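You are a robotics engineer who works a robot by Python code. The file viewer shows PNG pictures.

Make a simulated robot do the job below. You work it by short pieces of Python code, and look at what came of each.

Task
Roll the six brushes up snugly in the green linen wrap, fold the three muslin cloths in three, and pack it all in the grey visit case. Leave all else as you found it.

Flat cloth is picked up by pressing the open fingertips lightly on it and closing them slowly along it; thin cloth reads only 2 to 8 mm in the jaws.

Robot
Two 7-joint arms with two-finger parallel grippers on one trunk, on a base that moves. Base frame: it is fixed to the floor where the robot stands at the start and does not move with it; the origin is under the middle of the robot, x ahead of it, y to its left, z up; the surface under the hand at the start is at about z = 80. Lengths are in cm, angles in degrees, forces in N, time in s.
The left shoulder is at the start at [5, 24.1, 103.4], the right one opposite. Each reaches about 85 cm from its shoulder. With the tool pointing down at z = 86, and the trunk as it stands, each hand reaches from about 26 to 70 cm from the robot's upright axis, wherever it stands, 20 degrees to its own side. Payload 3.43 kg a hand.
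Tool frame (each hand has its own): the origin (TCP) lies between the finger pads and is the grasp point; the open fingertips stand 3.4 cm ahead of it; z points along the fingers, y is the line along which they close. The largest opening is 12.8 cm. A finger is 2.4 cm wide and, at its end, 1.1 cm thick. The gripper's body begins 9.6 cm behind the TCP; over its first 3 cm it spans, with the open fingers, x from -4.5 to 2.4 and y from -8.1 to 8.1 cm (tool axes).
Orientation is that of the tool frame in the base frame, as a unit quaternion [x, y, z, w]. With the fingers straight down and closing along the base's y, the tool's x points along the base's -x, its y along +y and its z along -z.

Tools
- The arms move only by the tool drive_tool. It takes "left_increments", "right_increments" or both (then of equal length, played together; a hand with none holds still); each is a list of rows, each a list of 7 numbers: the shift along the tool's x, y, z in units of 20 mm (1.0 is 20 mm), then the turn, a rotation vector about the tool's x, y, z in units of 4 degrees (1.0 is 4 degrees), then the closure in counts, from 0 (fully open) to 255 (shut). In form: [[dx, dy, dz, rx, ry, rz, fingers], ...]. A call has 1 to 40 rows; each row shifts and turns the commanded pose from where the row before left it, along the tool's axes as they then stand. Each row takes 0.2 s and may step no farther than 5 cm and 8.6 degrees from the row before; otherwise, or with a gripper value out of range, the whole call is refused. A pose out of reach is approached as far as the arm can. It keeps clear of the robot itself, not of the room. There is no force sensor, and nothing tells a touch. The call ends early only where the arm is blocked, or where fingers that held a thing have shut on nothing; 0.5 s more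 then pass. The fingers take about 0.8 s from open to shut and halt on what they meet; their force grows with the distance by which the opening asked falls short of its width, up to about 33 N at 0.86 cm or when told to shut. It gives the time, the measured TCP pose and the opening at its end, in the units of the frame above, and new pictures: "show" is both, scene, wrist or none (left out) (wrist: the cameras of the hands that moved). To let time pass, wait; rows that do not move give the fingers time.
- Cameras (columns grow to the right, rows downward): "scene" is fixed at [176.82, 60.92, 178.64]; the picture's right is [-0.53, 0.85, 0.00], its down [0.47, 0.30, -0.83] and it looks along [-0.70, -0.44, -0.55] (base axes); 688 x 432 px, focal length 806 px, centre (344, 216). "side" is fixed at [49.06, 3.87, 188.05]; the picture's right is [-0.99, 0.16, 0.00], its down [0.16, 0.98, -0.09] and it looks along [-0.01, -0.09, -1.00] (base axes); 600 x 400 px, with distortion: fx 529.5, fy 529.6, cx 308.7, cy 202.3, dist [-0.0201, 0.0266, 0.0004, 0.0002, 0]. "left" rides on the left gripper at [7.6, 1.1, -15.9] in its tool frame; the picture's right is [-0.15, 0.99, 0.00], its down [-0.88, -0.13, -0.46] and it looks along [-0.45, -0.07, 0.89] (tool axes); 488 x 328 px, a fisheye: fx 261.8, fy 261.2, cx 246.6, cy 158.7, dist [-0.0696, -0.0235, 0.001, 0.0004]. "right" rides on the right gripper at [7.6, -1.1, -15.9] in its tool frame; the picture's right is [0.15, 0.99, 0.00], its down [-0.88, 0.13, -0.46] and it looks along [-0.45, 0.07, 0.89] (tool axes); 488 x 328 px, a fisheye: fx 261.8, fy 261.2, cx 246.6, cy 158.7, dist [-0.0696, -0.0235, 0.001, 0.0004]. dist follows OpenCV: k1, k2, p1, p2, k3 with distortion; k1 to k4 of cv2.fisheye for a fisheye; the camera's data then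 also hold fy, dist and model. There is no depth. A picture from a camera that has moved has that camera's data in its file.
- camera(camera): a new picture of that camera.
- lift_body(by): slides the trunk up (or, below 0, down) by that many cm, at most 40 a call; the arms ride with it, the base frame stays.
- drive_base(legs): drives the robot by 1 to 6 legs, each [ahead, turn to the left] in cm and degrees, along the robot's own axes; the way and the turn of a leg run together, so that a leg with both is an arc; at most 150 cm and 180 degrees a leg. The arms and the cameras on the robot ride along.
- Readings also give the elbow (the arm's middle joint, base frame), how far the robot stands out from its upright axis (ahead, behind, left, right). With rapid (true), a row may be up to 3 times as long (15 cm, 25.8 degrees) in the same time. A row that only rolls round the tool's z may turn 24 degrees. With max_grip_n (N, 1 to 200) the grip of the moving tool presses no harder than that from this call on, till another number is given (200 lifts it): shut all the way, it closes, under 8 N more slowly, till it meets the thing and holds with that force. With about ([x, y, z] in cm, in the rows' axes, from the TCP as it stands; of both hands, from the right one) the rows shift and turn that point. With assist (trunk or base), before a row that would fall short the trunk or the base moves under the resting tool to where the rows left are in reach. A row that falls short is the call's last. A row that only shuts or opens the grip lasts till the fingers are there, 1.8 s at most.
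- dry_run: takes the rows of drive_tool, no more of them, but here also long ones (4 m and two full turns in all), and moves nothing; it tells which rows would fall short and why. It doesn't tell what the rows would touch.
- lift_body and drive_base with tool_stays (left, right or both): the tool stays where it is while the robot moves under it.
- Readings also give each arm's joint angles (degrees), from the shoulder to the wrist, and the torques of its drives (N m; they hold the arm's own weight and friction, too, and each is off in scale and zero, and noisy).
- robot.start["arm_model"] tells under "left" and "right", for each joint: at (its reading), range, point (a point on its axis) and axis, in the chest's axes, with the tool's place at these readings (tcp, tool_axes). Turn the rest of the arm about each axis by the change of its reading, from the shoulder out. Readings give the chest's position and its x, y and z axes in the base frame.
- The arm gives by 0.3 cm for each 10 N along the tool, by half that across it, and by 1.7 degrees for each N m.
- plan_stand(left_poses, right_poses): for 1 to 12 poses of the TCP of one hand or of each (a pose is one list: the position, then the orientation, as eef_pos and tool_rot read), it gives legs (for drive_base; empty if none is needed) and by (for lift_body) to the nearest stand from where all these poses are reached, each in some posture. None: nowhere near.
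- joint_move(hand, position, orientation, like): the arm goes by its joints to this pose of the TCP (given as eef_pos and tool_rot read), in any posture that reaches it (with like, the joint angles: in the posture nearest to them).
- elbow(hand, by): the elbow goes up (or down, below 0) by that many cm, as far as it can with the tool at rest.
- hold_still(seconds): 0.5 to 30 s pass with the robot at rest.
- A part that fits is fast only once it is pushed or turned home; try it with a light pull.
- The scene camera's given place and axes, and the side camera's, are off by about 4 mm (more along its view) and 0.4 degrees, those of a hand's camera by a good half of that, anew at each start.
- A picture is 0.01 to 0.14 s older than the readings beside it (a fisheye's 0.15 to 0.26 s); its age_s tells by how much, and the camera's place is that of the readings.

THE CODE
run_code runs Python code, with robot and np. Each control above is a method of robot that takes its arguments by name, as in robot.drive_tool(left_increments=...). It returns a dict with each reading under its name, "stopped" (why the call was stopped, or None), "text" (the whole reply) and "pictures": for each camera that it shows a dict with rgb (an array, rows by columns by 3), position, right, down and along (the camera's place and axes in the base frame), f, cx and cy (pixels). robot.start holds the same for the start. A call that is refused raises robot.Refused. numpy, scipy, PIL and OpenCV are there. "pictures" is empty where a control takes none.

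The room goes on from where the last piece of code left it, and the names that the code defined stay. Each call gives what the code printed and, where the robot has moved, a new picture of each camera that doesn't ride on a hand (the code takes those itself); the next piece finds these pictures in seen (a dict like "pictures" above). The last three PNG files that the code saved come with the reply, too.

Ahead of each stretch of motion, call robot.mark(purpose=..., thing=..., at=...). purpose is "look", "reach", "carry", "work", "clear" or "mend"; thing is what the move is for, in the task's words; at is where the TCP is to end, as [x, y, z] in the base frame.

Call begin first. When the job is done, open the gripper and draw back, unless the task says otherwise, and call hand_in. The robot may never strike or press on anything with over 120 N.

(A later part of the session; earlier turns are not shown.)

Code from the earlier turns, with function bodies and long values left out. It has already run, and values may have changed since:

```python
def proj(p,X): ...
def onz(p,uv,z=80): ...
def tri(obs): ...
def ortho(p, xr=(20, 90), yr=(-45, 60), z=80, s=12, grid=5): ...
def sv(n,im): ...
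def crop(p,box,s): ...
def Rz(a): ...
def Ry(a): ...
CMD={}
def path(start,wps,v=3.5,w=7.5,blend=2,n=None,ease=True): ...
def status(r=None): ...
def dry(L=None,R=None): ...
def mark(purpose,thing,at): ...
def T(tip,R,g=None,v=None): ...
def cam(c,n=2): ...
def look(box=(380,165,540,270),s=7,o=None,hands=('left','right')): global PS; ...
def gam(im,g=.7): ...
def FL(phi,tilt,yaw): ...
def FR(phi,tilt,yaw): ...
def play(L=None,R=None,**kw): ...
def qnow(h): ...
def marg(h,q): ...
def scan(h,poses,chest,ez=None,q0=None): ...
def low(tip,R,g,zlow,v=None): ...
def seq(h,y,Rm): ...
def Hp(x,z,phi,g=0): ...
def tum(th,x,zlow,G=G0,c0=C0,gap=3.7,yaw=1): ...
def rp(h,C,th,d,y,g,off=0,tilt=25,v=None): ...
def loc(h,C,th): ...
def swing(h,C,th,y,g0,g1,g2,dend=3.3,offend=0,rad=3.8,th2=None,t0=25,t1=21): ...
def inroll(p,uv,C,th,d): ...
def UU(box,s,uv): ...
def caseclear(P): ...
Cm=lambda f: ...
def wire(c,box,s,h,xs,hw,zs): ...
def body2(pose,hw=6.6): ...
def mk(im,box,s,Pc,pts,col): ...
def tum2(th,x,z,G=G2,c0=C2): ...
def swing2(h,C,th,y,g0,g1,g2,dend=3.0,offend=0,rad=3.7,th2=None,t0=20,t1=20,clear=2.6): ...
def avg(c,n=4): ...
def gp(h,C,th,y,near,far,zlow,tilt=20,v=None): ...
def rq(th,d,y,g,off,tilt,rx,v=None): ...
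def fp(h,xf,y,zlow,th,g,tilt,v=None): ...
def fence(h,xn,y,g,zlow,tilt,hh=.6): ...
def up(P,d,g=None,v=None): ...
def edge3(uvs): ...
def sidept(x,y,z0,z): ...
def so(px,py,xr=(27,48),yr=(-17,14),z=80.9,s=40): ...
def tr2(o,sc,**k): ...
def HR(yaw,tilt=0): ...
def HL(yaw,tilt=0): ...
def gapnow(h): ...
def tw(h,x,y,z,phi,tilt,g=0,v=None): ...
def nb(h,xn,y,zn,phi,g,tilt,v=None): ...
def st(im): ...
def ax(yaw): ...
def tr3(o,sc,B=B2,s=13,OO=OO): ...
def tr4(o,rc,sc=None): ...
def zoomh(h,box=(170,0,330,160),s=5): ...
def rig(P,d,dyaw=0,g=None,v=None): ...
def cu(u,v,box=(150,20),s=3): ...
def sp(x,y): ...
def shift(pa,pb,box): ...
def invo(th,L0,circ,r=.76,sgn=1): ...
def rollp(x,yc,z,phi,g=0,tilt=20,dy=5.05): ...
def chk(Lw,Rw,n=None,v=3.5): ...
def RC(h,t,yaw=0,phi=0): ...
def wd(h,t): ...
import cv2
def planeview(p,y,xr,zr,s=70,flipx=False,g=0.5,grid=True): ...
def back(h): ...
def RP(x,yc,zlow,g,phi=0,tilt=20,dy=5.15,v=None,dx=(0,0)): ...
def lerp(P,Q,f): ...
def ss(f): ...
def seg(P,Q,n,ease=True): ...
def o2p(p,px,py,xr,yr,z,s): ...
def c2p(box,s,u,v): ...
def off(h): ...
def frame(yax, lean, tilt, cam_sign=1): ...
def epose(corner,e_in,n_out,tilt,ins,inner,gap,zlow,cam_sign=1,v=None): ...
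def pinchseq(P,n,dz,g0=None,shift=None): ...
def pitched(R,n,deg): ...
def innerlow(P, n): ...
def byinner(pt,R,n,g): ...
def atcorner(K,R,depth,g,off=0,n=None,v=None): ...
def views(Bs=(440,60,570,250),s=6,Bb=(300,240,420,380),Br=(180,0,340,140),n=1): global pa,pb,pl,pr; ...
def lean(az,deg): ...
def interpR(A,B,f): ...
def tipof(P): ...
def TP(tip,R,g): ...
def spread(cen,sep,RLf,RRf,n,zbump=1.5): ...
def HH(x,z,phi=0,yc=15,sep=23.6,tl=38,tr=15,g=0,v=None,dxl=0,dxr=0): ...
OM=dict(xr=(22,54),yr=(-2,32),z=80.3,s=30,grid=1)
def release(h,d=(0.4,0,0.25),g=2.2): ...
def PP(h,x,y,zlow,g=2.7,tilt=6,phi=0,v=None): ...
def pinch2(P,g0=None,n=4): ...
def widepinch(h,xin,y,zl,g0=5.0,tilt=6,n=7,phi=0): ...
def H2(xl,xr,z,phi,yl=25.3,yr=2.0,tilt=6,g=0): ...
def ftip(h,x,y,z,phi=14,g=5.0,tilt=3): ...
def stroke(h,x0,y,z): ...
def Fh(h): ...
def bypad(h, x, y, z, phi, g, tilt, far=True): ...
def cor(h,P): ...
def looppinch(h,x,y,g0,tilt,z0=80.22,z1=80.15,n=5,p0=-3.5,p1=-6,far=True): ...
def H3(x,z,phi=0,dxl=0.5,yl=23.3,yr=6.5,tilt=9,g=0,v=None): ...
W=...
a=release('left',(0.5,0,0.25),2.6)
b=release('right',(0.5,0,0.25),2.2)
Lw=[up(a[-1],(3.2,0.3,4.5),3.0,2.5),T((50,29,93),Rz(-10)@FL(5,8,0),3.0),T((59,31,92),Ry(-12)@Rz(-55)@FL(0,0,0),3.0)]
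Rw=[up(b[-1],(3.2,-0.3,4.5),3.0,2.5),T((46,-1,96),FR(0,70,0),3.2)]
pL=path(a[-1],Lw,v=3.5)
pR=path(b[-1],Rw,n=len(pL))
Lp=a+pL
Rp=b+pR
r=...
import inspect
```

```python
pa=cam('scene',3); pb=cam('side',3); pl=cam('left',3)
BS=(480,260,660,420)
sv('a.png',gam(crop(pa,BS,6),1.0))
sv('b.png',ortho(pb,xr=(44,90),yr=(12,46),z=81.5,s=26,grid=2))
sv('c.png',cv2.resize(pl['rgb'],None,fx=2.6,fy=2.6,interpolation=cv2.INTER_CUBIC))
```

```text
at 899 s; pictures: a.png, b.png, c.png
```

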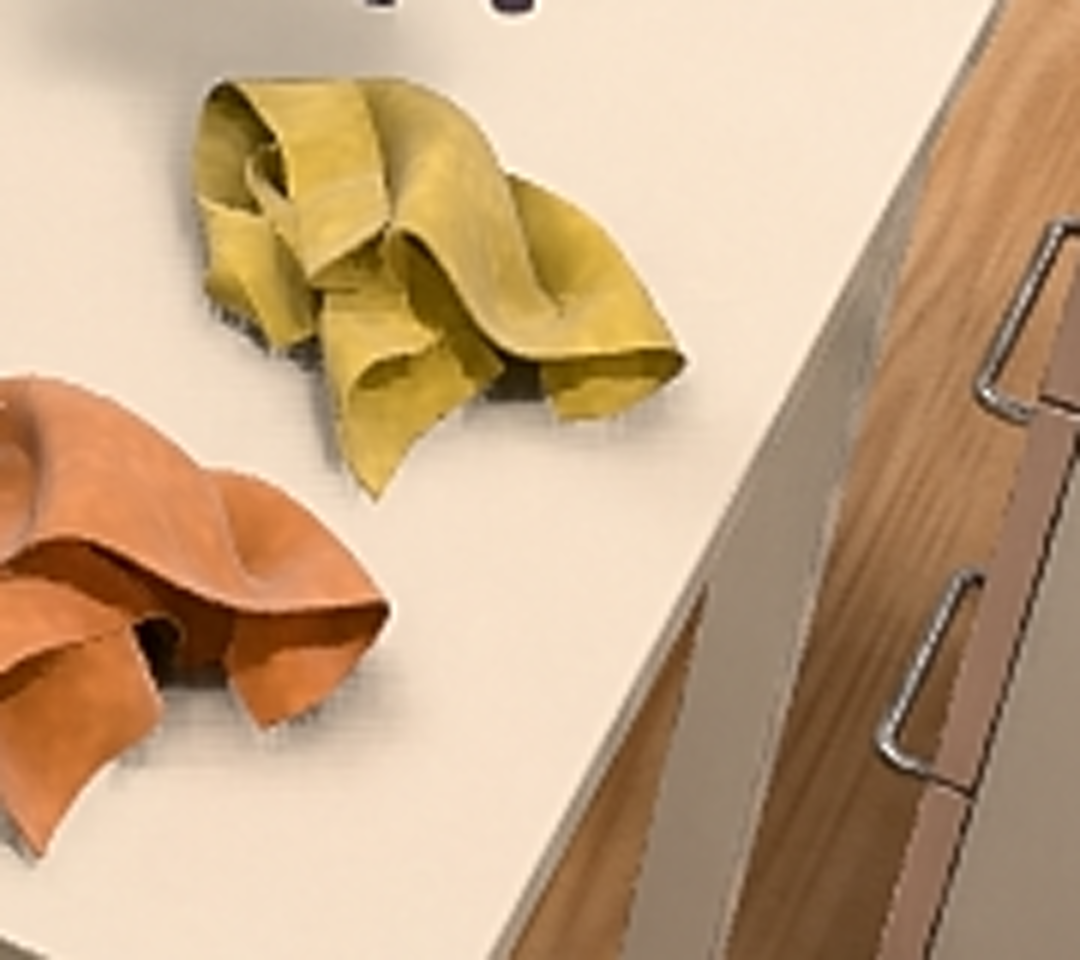

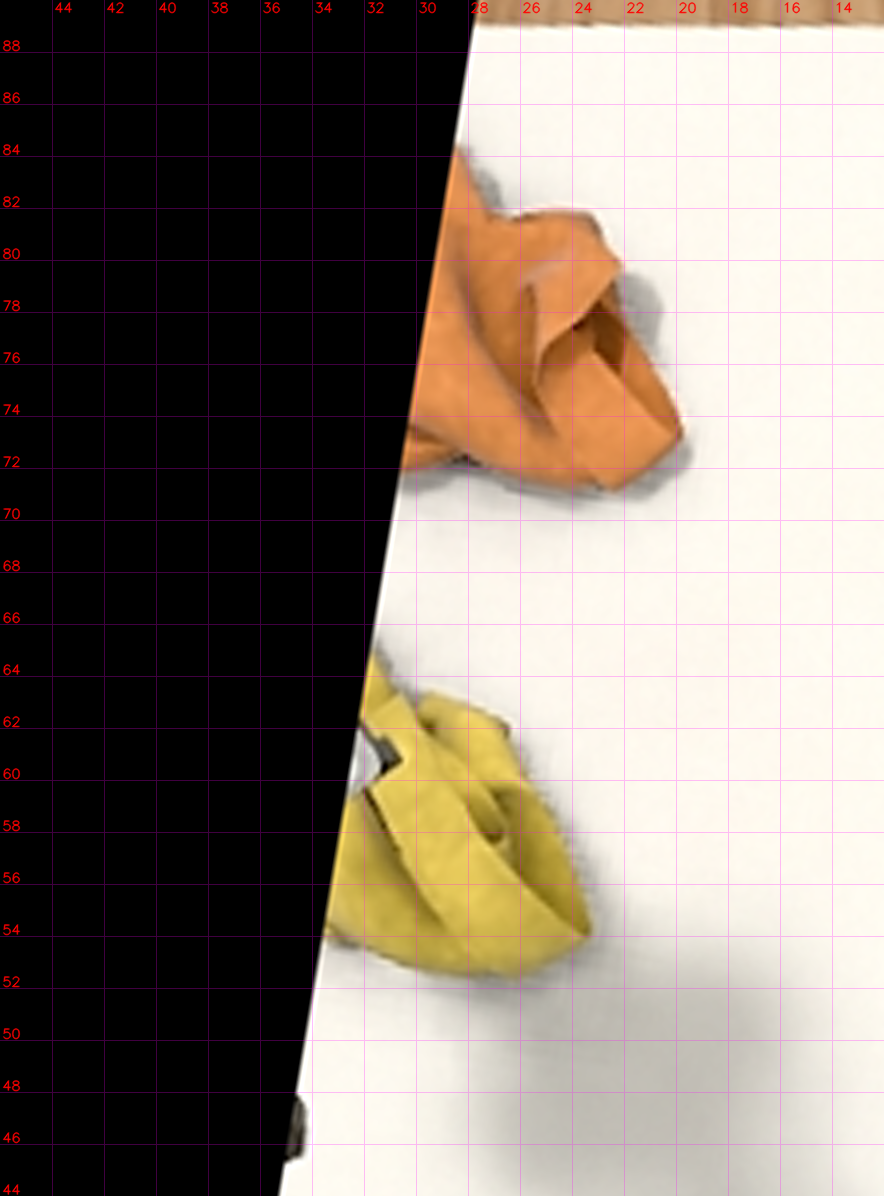

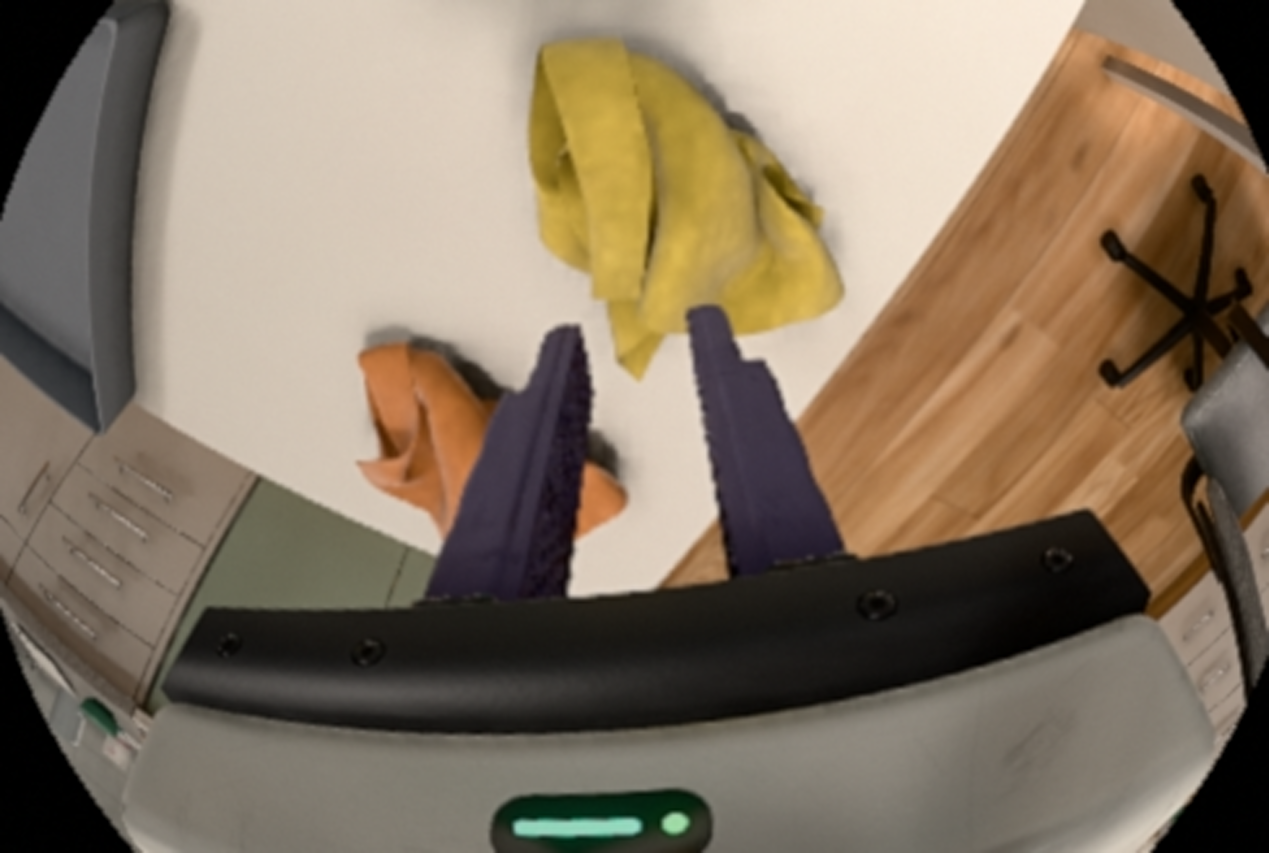

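```python
pa=avg('scene',4); pl=avg('left',4); pb=avg('side',3)
BS=(505,265,605,350); BL=(190,5,335,155)
sv('a.png',crop(pa,BS,12))
sv('c.png',crop(pl,BL,8))
u=proj(pb,np.array([59,29,82.])); print(u)
BB=(int(u[0])-45,int(u[1])-45,int(u[0])+45,min(400,int(u[1])+30))
sv('b.png',crop(pb,BB,12)); print(BB)
```

```text
[281.32 380.95]
(236, 335, 326, 400)
at 899 s; pictures: a.png, c.png, b.png
```

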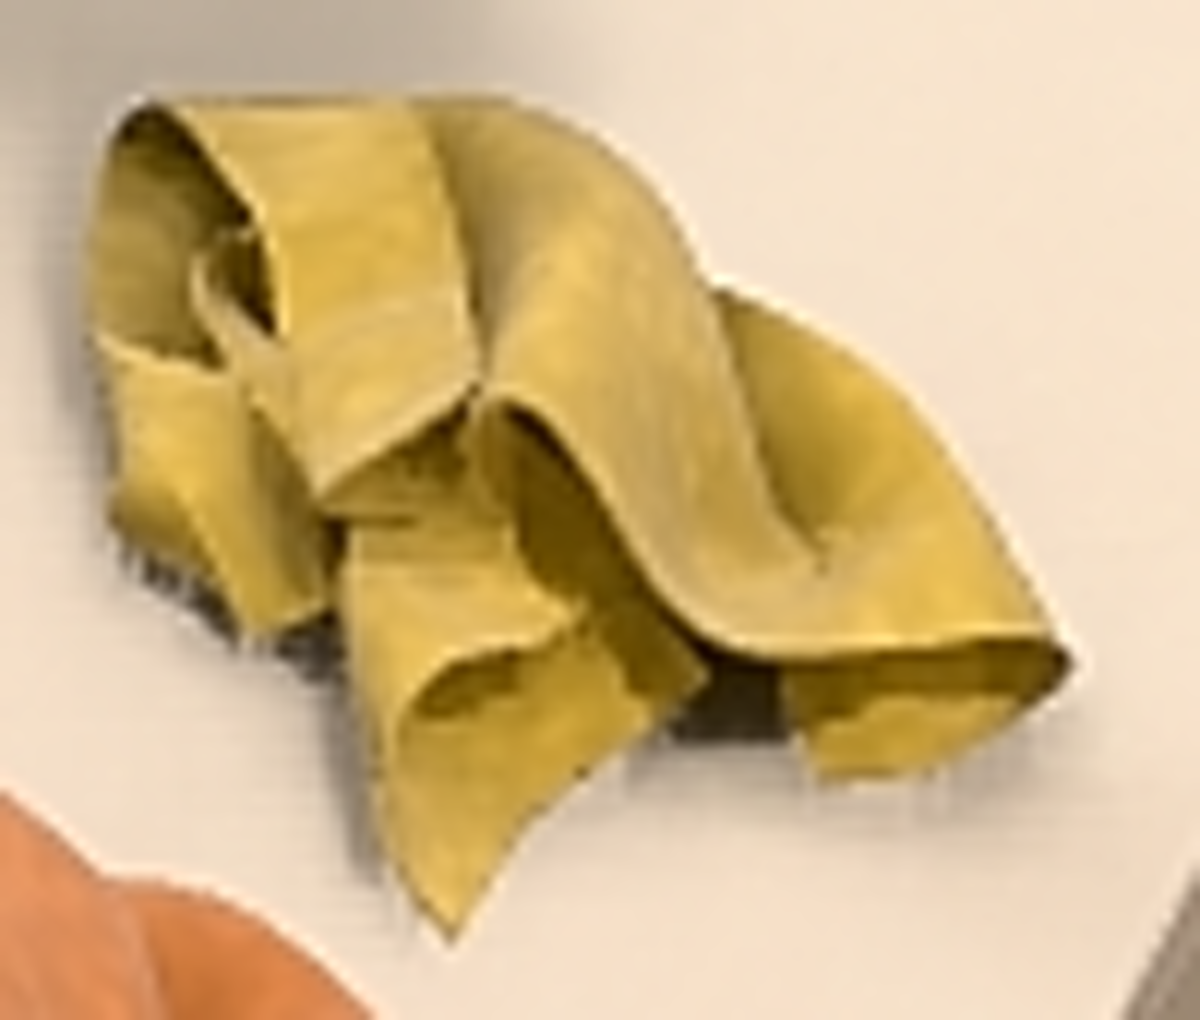

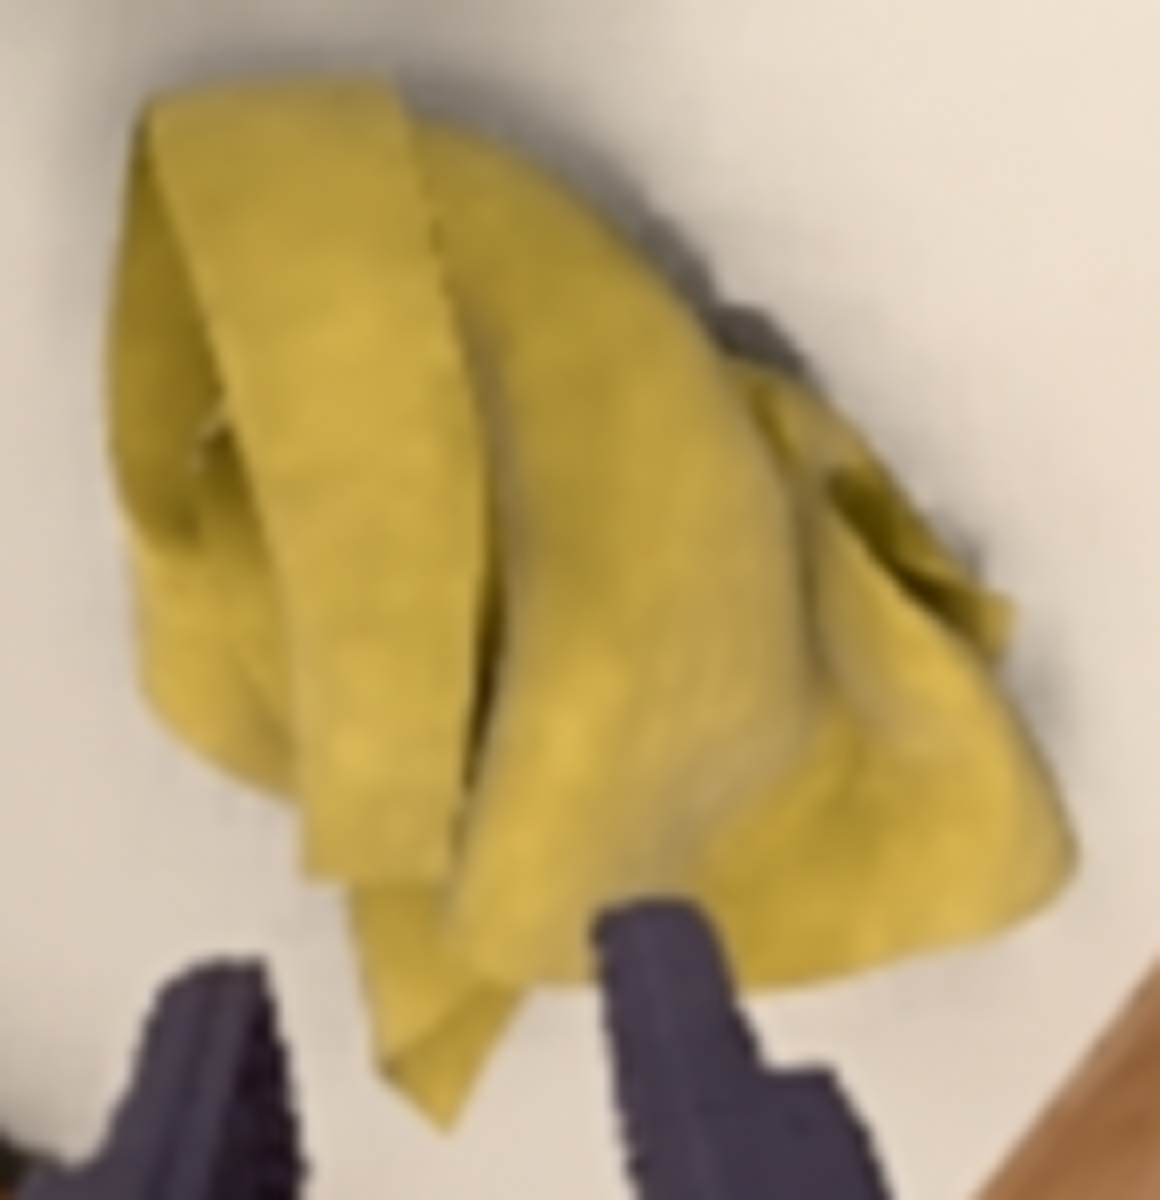

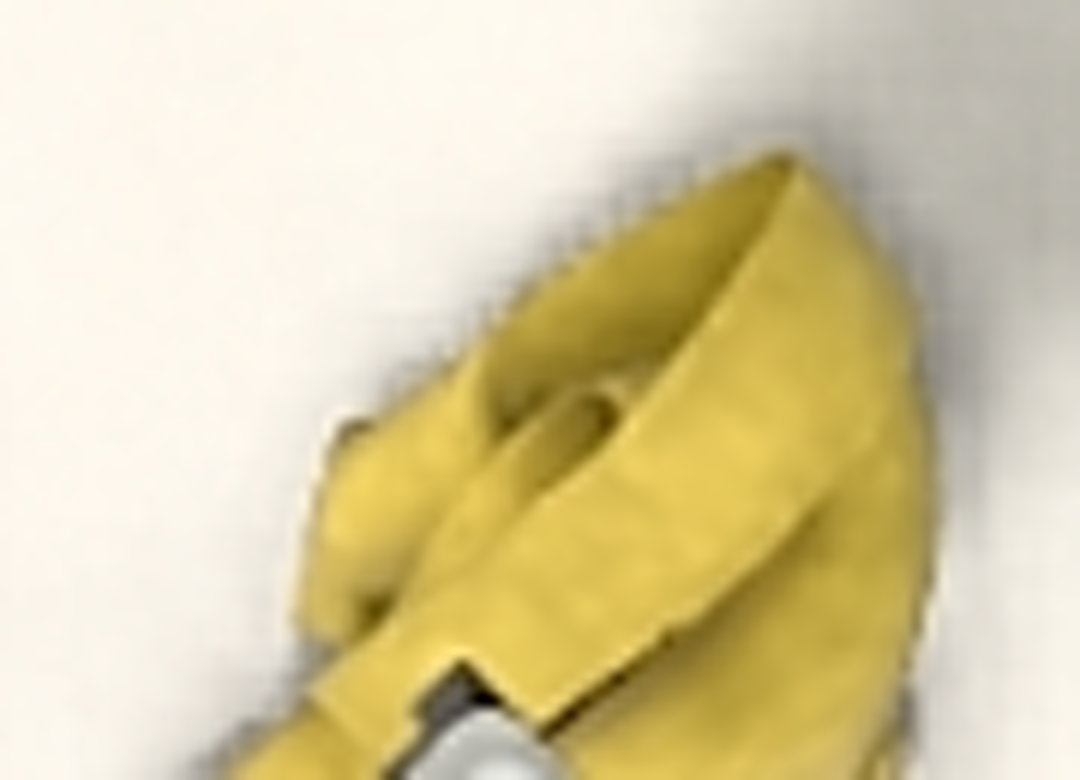

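```python
S=lambda u,v:(pa,c2p(BS,12,u,v)); Lc=lambda u,v:(pl,c2p(BL,8,u,v)); D=lambda u,v:(pb,c2p(BB,12,u,v))
print('A',tri([S(320,497),Lc(305,882),D(310,692)]))
print('A sl',tri([S(320,497),Lc(305,882)]),tri([S(320,497),D(310,692)]))
print('B',tri([S(480,380),Lc(450,878)]))
print('flat',tri([S(450,942),Lc(447,1132)]))
print('loop apex',tri([S(150,103),Lc(150,105),D(790,152)]))
print('inner apex',tri([S(225,235),Lc(215,425),D(610,380)]))
print('right loop',tri([S(1072,660),Lc(1078,860)]))
print('curl',tri([S(395,730),Lc(380,1070)]))
# profile of the strap's free edge: side ray vs scene edge polyline
def edge3(o1,poly2,mk2):
    best=None
    poly2=np.array(poly2,float)
    pts=np.vstack([np.linspace(poly2[i],poly2[i+1],25) for i in range(len(poly2)-1)])
    for q in pts:
        X,e=tri([o1,mk2(*q)])
        if best is None or e[0]<best[0]: best=(e[0],X,q)
    return best
poly=[(160,105),(215,160),(255,215),(278,280),(283,350),(298,420),(320,497)]
for uv in [(790,170),(740,270),(690,350),(610,450),(530,510),(450,580),(380,635)]:
    print(uv,edge3(D(*uv),poly,S))
for uv in [(200,290),(240,450),(280,580),(297,700),(300,800)]:
    print('L',uv,edge3(Lc(*uv),poly,S))
poly=[(410,105),(440,180),(460,270),(472,330),(480,380)]
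for uv in [(440,270),(480,450),(485,560),(470,700),(460,800)]:
    print('Lfold',uv,edge3(Lc(*uv),poly,S))
```

```text
A (array([63.16, 30.12, 83.32]), [0.06, 0.07, 0.11])
A sl (array([63.24, 30.1 , 83.32]), [0.0, 0.0]) (array([63.1 , 30.13, 83.24]), [0.07, 0.07])
B (array([61.34, 31.67, 84.99]), [0.02, 0.02])
flat (array([68.28, 34.46, 80.3 ]), [0.03, 0.03])
loop apex (array([53.9 , 23.48, 82.01]), [0.27, 0.04, 0.3])
inner apex (array([57.5 , 26.25, 82.92]), [0.1, 0.06, 0.1])
right loop (array([58.32, 40.52, 81.27]), [0.02, 0.02])
curl (array([66.41, 32.61, 82.2 ]), [0.04, 0.04])
(790, 170) (0.24, array([53.96, 23.69, 82.11]), array([160., 105.]))
(740, 270) (0.0, array([55.1 , 24.79, 82.76]), array([187.5, 132.5]))
(690, 350) (0.0, array([56.11, 25.9 , 82.91]), array([230.  , 180.62]))
(610, 450) (0.0, array([57.68, 27.32, 82.68]), array([276.08, 274.58]))
(530, 510) (0.0, array([59.18, 28.18, 82.09]), array([288.  , 373.33]))
(450, 580) (0.0, array([60.68, 29.12, 81.9 ]), array([308.08, 455.29]))
(380, 635) (0.0, array([61.91, 29.7 , 82.33]), array([318.17, 490.58]))
L (200, 290) (0.01, array([55.82, 25.34, 83.1 ]), array([205.83, 150.83]))
L (240, 450) (0.01, array([57.52, 26.73, 83.61]), array([251.67, 210.42]))
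L (280, 580) (0.0, array([59.22, 27.94, 83.06]), array([280.92, 320.83]))
L (297, 700) (0.0, array([60.89, 28.88, 82.82]), array([296.12, 411.25]))
L (300, 800) (0.0, array([62.16, 29.52, 83.12]), array([308.08, 455.29]))
Lfold (440, 270) (0.0, array([54.1 , 28.02, 83.94]), array([411.25, 108.12]))
Lfold (480, 450) (0.0, array([56.2 , 29.52, 83.54]), array([450.83, 228.75]))
Lfold (485, 560) (0.0, array([57.56, 30.25, 83.54]), array([464., 290.]))
Lfold (470, 700) (0.0, array([59.2 , 30.87, 84.24]), array([471., 325.]))
Lfold (460, 800) (0.0, array([60.38, 31.32, 84.69]), array([475.67, 352.92]))
at 899 s; pictures: none, as the robot has not moved
```

```python
pr=avg('right',4)
print(pl['position'],pl['along'],pr['position'],pr['along'])
u=proj(pr,np.array([60,30,82.])); print(u)
sv('a.png',cv2.resize(pr['rgb'],None,fx=2.4,fy=2.4,interpolation=cv2.INTER_CUBIC))
BR=(max(0,int(u[0])-60),max(0,int(u[1])-40),min(488,int(u[0])+60),int(u[1])+40)
sv('b.png',crop(pr,BR,10)); print(BR)
BH=(270,35,335,125)
sv('c.png',gam(crop(pl,BH,13),0.8))
for z in (80.2,81,82): print(z,onz(pl,c2p(BL,8,1015,605),z),onz(pl,c2p(BL,8,970,548),80))
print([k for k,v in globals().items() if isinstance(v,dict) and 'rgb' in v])
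```

```text
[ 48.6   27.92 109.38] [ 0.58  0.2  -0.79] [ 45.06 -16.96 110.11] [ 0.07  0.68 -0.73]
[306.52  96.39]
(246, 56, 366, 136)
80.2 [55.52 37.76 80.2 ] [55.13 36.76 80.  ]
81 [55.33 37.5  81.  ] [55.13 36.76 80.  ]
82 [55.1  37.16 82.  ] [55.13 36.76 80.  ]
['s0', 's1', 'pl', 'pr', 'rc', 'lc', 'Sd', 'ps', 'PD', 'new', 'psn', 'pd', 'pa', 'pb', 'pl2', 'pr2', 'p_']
at 899 s; pictures: a.png, b.png, c.png
```

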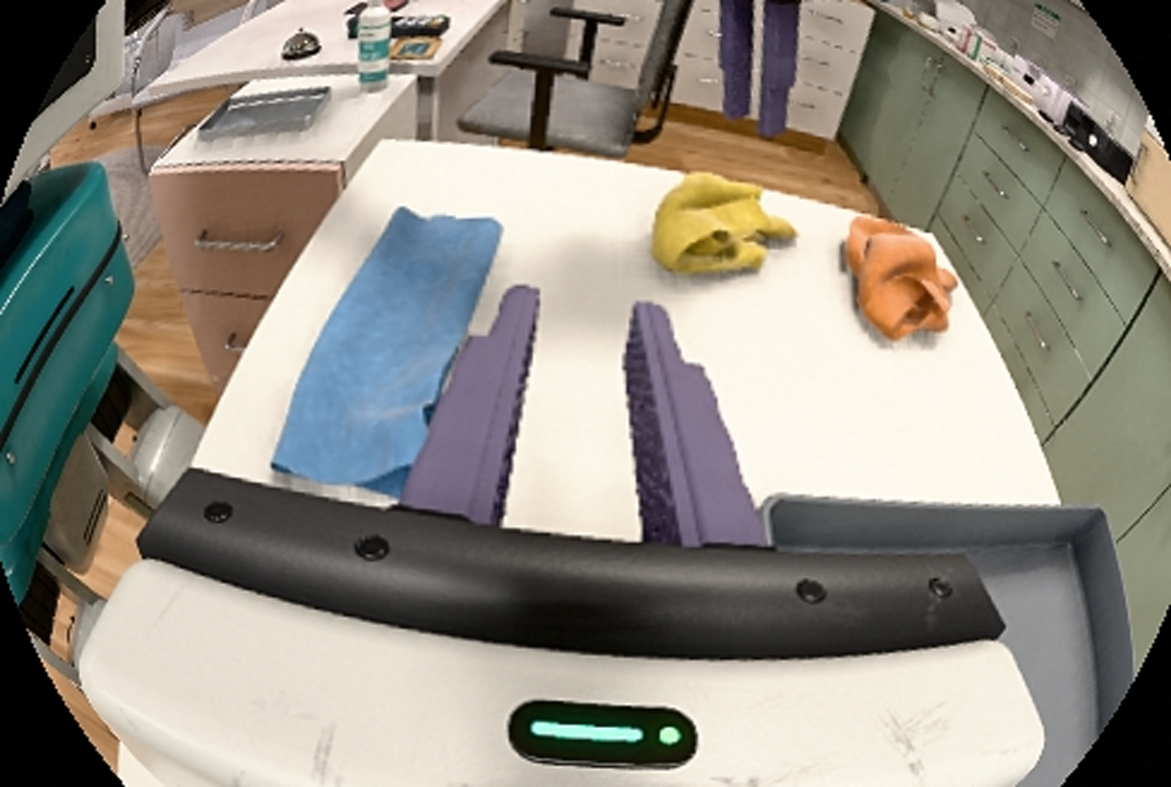

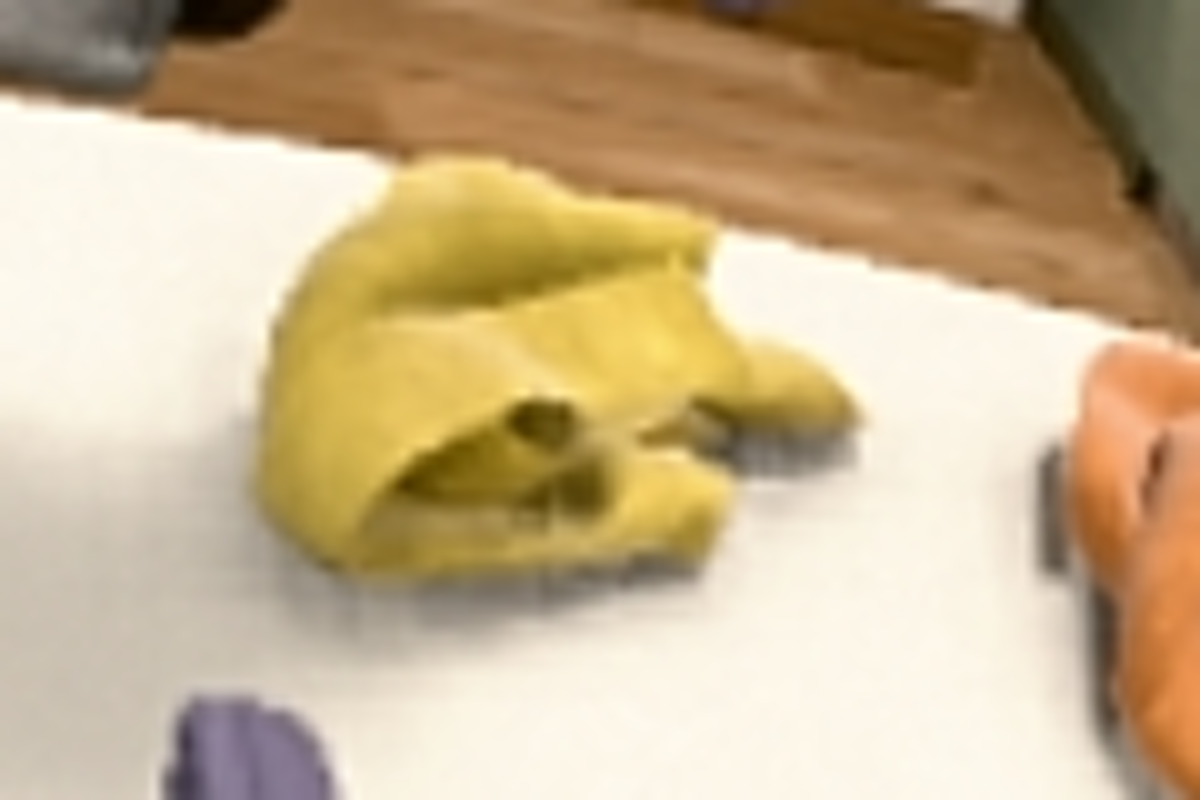

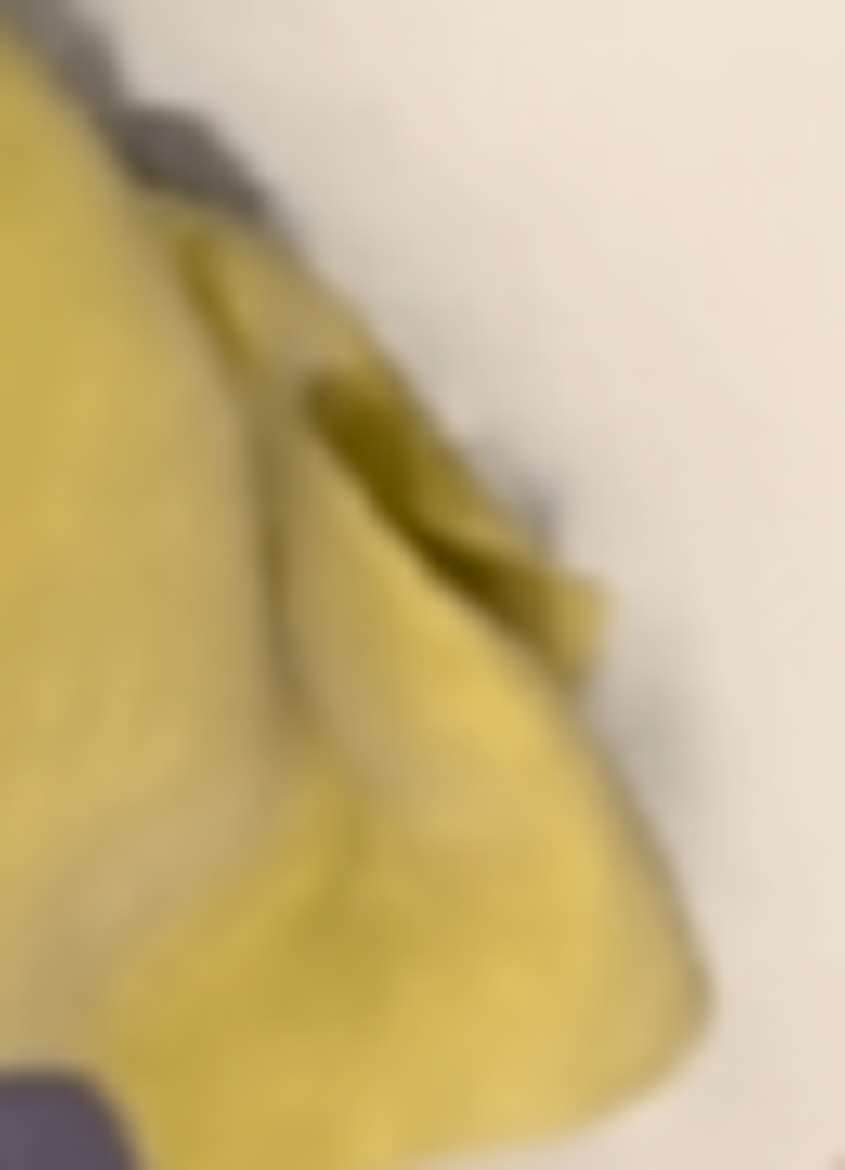

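```python
plA=pl
Rg=lean(115,52)@Rz(-65)@FL(0,0,0); print(Rg)
K=np.array([55,37,82.5])
P1=T(K-7*Rg[:,2],Rg,3.0)
Lp=path(CMD['left'],[P1],v=3,w=7)
r=dry(Lp)
print(tipof(P1), P1[0]+P1[1]@np.array([7.6,1.1,-15.9]))
```

```text
[[-0.91 -0.26  0.33]
 [-0.42  0.56 -0.71]
 [-0.   -0.79 -0.62]]
9 rows; every row is in reach
[52.67 42.   86.81] [39.07 53.18 97.83]
at 899 s; pictures: scene, side
```

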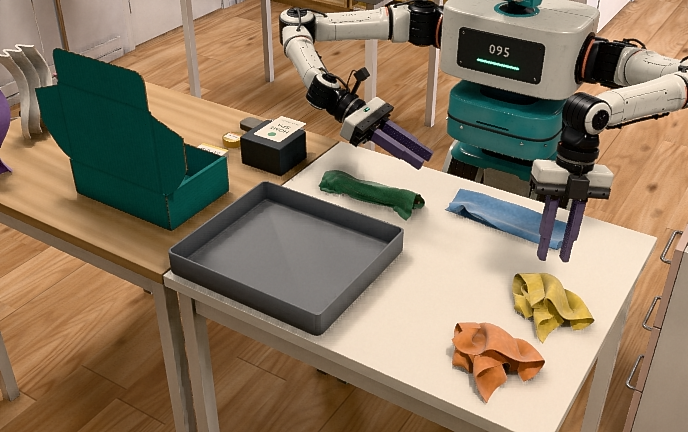

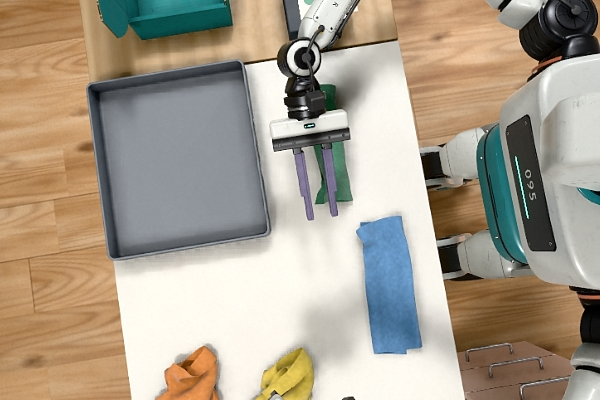

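```python
mark('reach','yellow muslin cloth',P1[0])
r=play(Lp); status()
pl=avg('left',3)
u=proj(pl,K); print(u)
sv('a.png',cv2.resize(pl['rgb'],None,fx=2.4,fy=2.4,interpolation=cv2.INTER_CUBIC))
BL2=(max(0,int(u[0])-70),max(0,int(u[1])-60),int(u[0])+70,int(u[1])+50)
sv('b.png',gam(crop(pl,BL2,9),.85)); print(BL2)
```

```text
L pos [51.7  44.67 89.  ] err [0.16 0.24 0.1 ] rot err 0.4 gap 3.02 q [65.1, 73.3, -63.0, 62.9, -46.5, 79.7, -172.3] elb [15.0, 53.3, 104.1]
R pos [46.05 -4.24 96.97] err [ 0.05 -0.05 -0.19] rot err 0.1 gap 3.02 q [91.4, 53.3, -96.8, 102.8, -24.0, 41.9, -75.8] elb [25.1, -47.8, 107.99]
t 901.8 stopped None chest [0.01, 0.01, 107.77]
wall 2 s, rows 9
L pos [51.7  44.67 89.  ] err [0.16 0.24 0.1 ] rot err 0.4 gap 3.02 q [65.1, 73.3, -63.0, 62.9, -46.5, 79.7, -172.3] elb [15.0, 53.3, 104.1]
R pos [46.05 -4.24 96.97] err [ 0.05 -0.05 -0.19] rot err 0.1 gap 3.02 q [91.4, 53.3, -96.8, 102.8, -24.0, 41.9, -75.8] elb [25.1, -47.8, 107.99]
t 901.8 stopped None chest [0.01, 0.01, 107.77]
[244.21 105.64]
(174, 45, 314, 155)
at 902 s; pictures: scene, side, a.png, b.png
```

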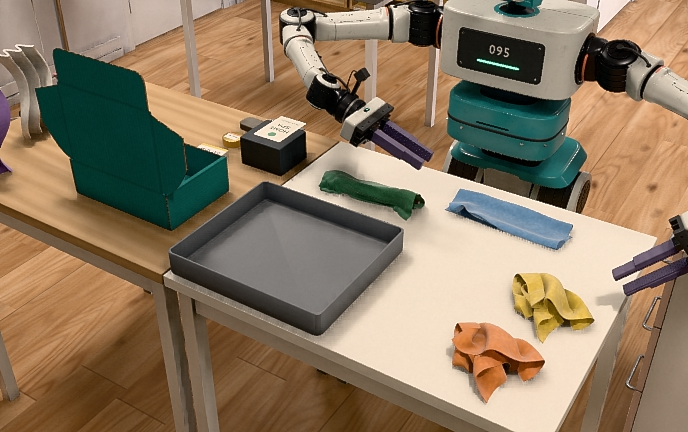

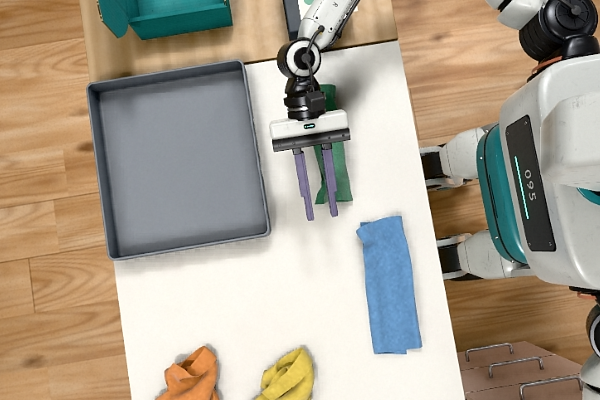

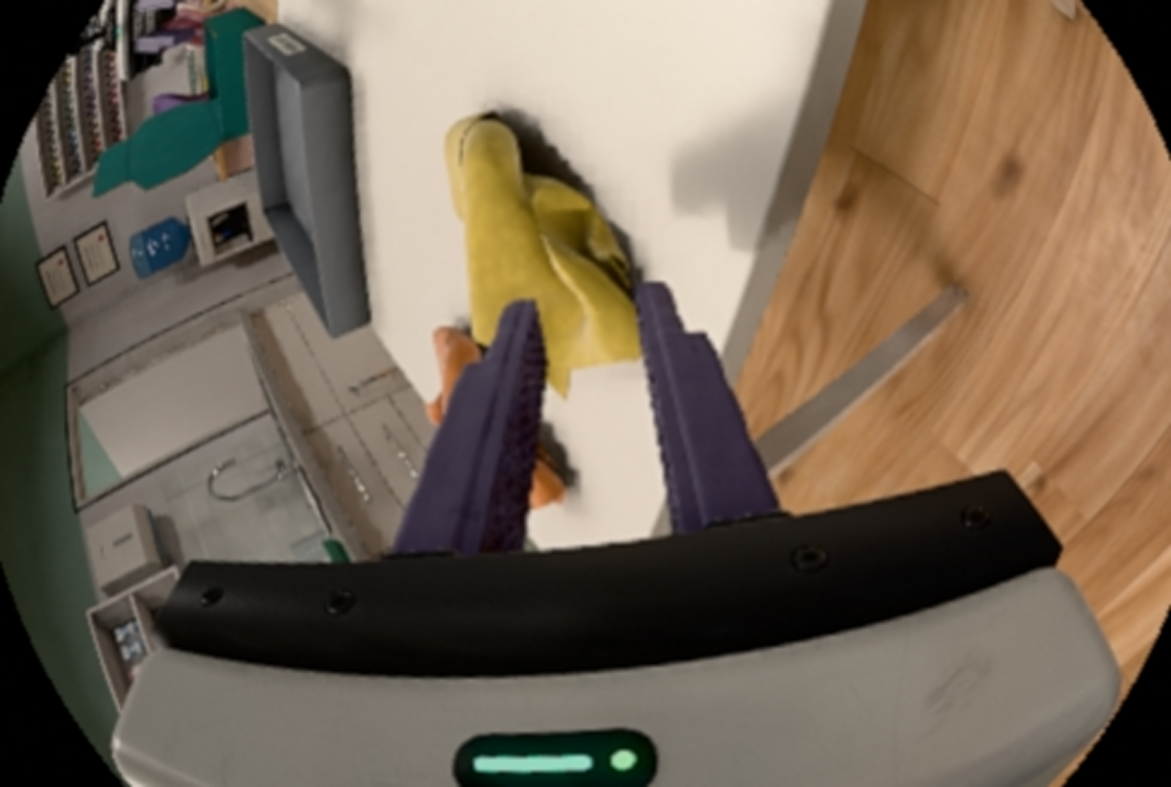

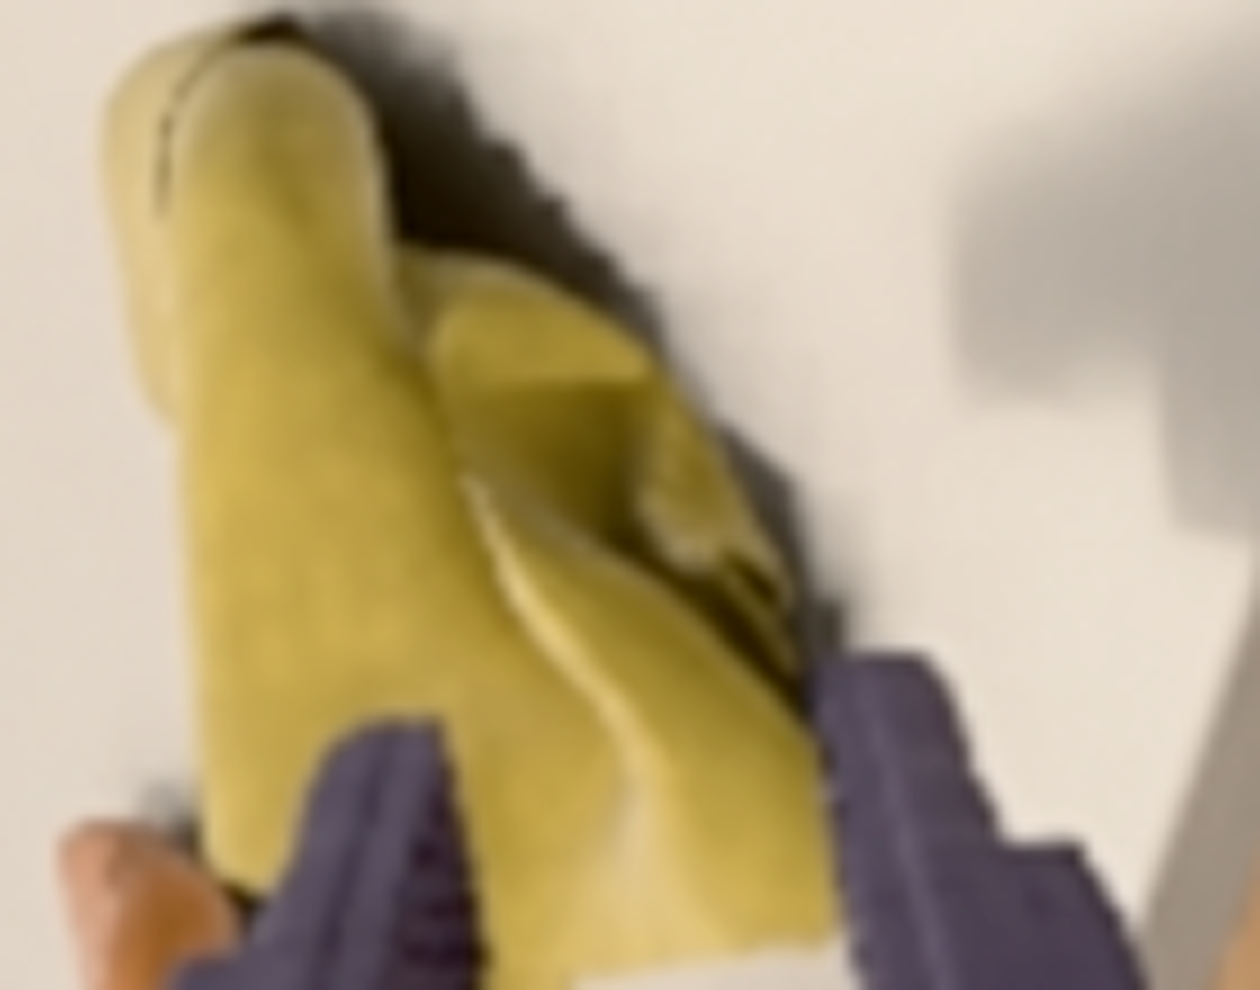

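```python
pl=avg('left',8)
BL3=(222,68,285,135); im=gam(crop(pl,BL3,17),.7).copy(); im0=im.copy()
def mk(im,p,box,s,X,txt='',col=(255,0,0)):
    u=proj(p,np.array(X,float)); q=(int((u[0]-box[0]+.5)*s),int((u[1]-box[1]+.5)*s))
    cv2.circle(im,q,4,col,1,cv2.LINE_AA); cv2.putText(im,txt,(q[0]+6,q[1]-4),0,.5,col,1,cv2.LINE_AA)
for z in (80,80.5,81,81.5,82,82.5,83):
    mk(im,pl,BL3,17,onz(plA,c2p(BL,8,1015,605),z),'%g'%z)
    mk(im,pl,BL3,17,onz(plA,c2p(BH,13,440,530),z),'%g'%z,(0,0,255))
    mk(im,pl,BL3,17,onz(plA,c2p(BH,13,575,690),z),'%g'%z,(0,255,255))
sv('a.png',im); sv('b.png',im0)
```

```text
at 902 s; pictures: a.png, b.png
```

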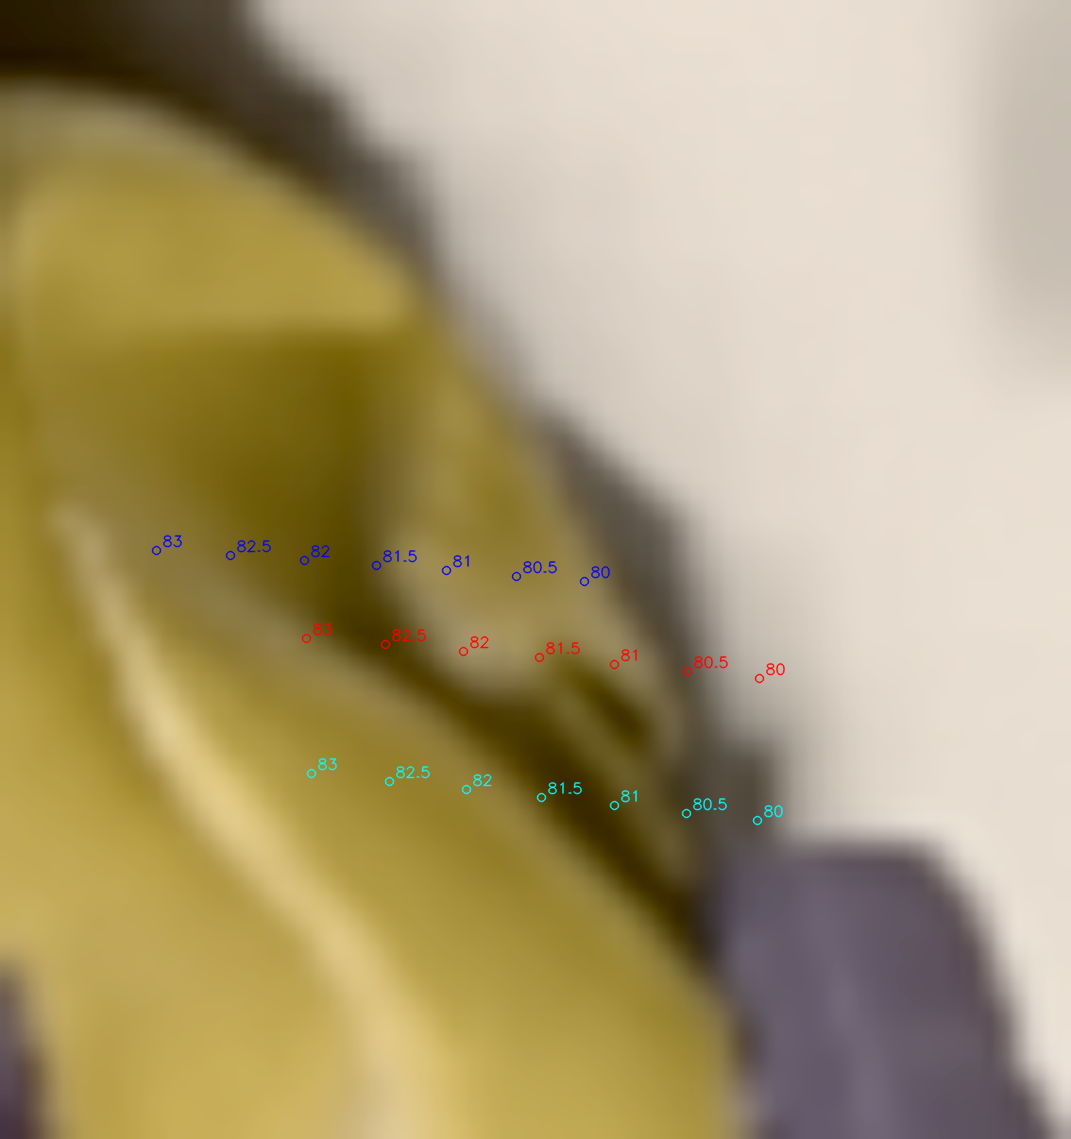

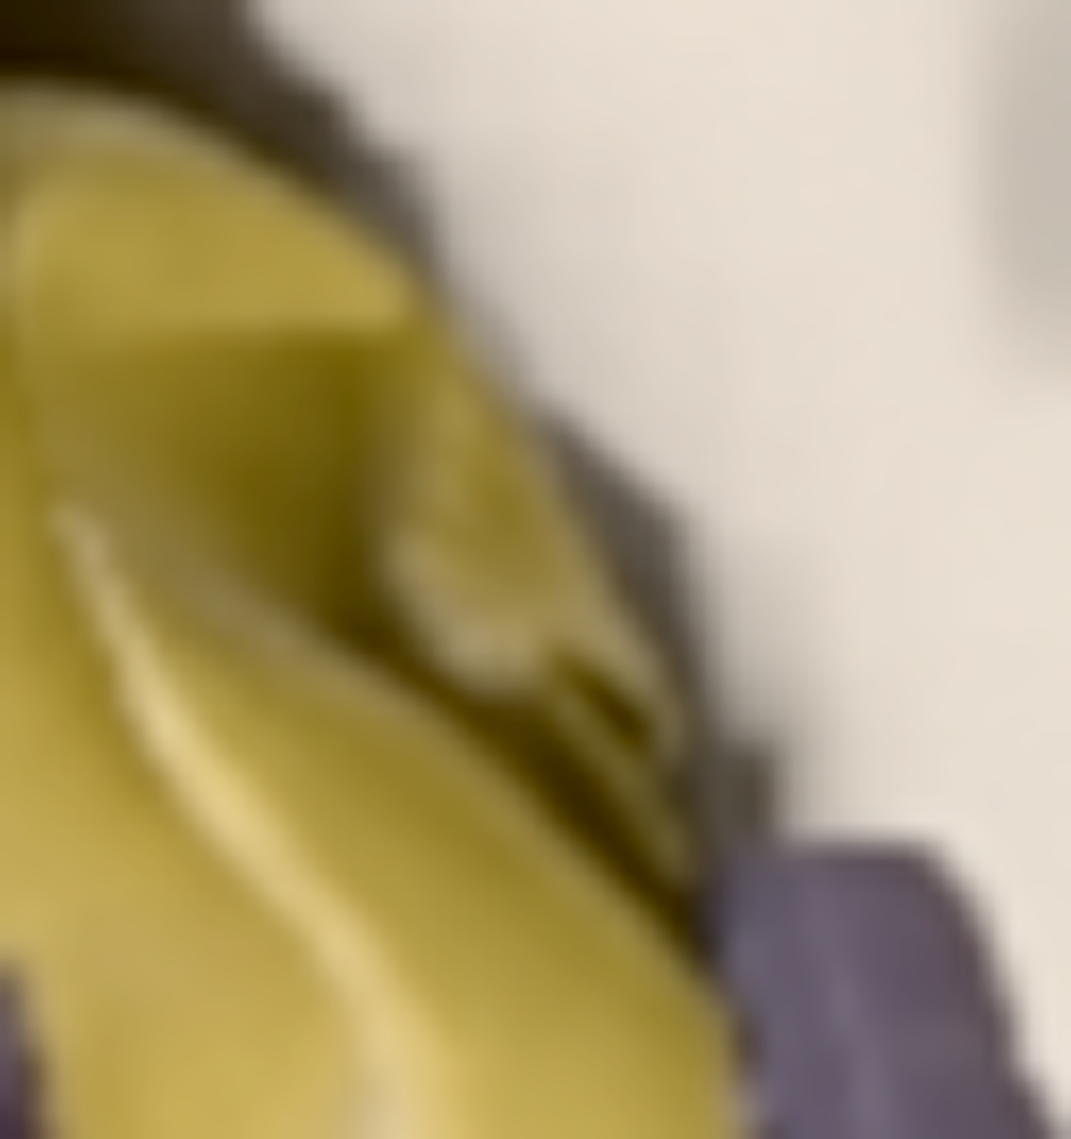

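```python
Rr=lambda u,v:(pr,c2p(BR,10,u,v))
polyR=[(355,560),(380,572),(450,572),(520,560),(590,548),(620,520)]
for uv in [(770,158),(700,190),(620,245),(550,290),(490,345)]:
    print(uv,edge3(D(*uv),polyR,Rr))
polyR=[(355,545),(370,500),(410,460),(460,425),(520,398),(570,402),(600,430),(660,420),(700,400),(745,385)]
for uv in [(790,170),(740,270),(690,350),(610,450),(530,510)]:
    print('roof',uv,edge3(D(*uv),polyR,Rr))
for az,t in [(5,66),(10,66),(15,66),(10,55),(20,55)]:
    Rg=Rz(az)@FR(0,t,0)
    Pg=T((53.8,26,81.4),Rg,4.2); P1=T(np.array((53.8,26,81.4))-6*Rg[:,2],Rg,4.2)
    print(az,t,end=' '); r=dry(None,path(CMD['right'],[P1,Pg],v=3))
```

```text
(770, 158) (0.0, array([54.38, 23.33, 81.46]), array([373.75, 569.  ]))
(700, 190) (0.01, array([55.61, 23.67, 81.37]), array([432.5, 572. ]))
(620, 245) (0.01, array([57.08, 24.33, 81.4 ]), array([502.5, 563. ]))
(550, 290) (0.0, array([58.33, 24.84, 81.52]), array([560.83, 553.  ]))
(490, 345) (0.0, array([59.41, 25.47, 81.98]), array([613.75, 525.83]))
roof (790, 170) (0.0, array([54.  , 23.26, 83.22]), array([375., 495.]))
roof (740, 270) (0.0, array([55.05, 24.64, 83.57]), array([426.67, 448.33]))
roof (690, 350) (0.01, array([56.05, 25.73, 83.73]), array([472.5 , 419.38]))
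roof (610, 450) (0.0, array([57.6 , 27.11, 83.63]), array([538.75, 399.5 ]))
roof (530, 510) (0.0, array([59.12, 28.04, 82.74]), array([592.5, 423. ]))
5 66 13 rows; every row is in reach
10 66 13 rows; every row is in reach
15 66 13 rows; right hand would fall short: row 11, 12 (row 11: the arm is stretched; short by 2.6 cm and 0.0 degrees; no clear posture reaches the last pose from here; it does with the base 10.0 cm ahead and 0.0 to the left; it does with the tool turned by [3.0, -12.0, -27.0] degrees about the base axes; with assist the robot looks for a place from which the rows are in reach)
10 55 13 rows; every row is in reach
20 55 14 rows; right hand would fall short: row 11, 12, 13, 14 (row 11: the arm is stretched; short by 2.5 cm and 2.0 degrees; no clear posture reaches the last pose from here; it does with the base 10.0 cm ahead and 0.0 to the left; it does with the tool turned by [6.0, -16.0, -25.0] degrees about the base axes; with assist the robot looks for a place from which the rows are in reach)
at 902 s; pictures: scene, side
```

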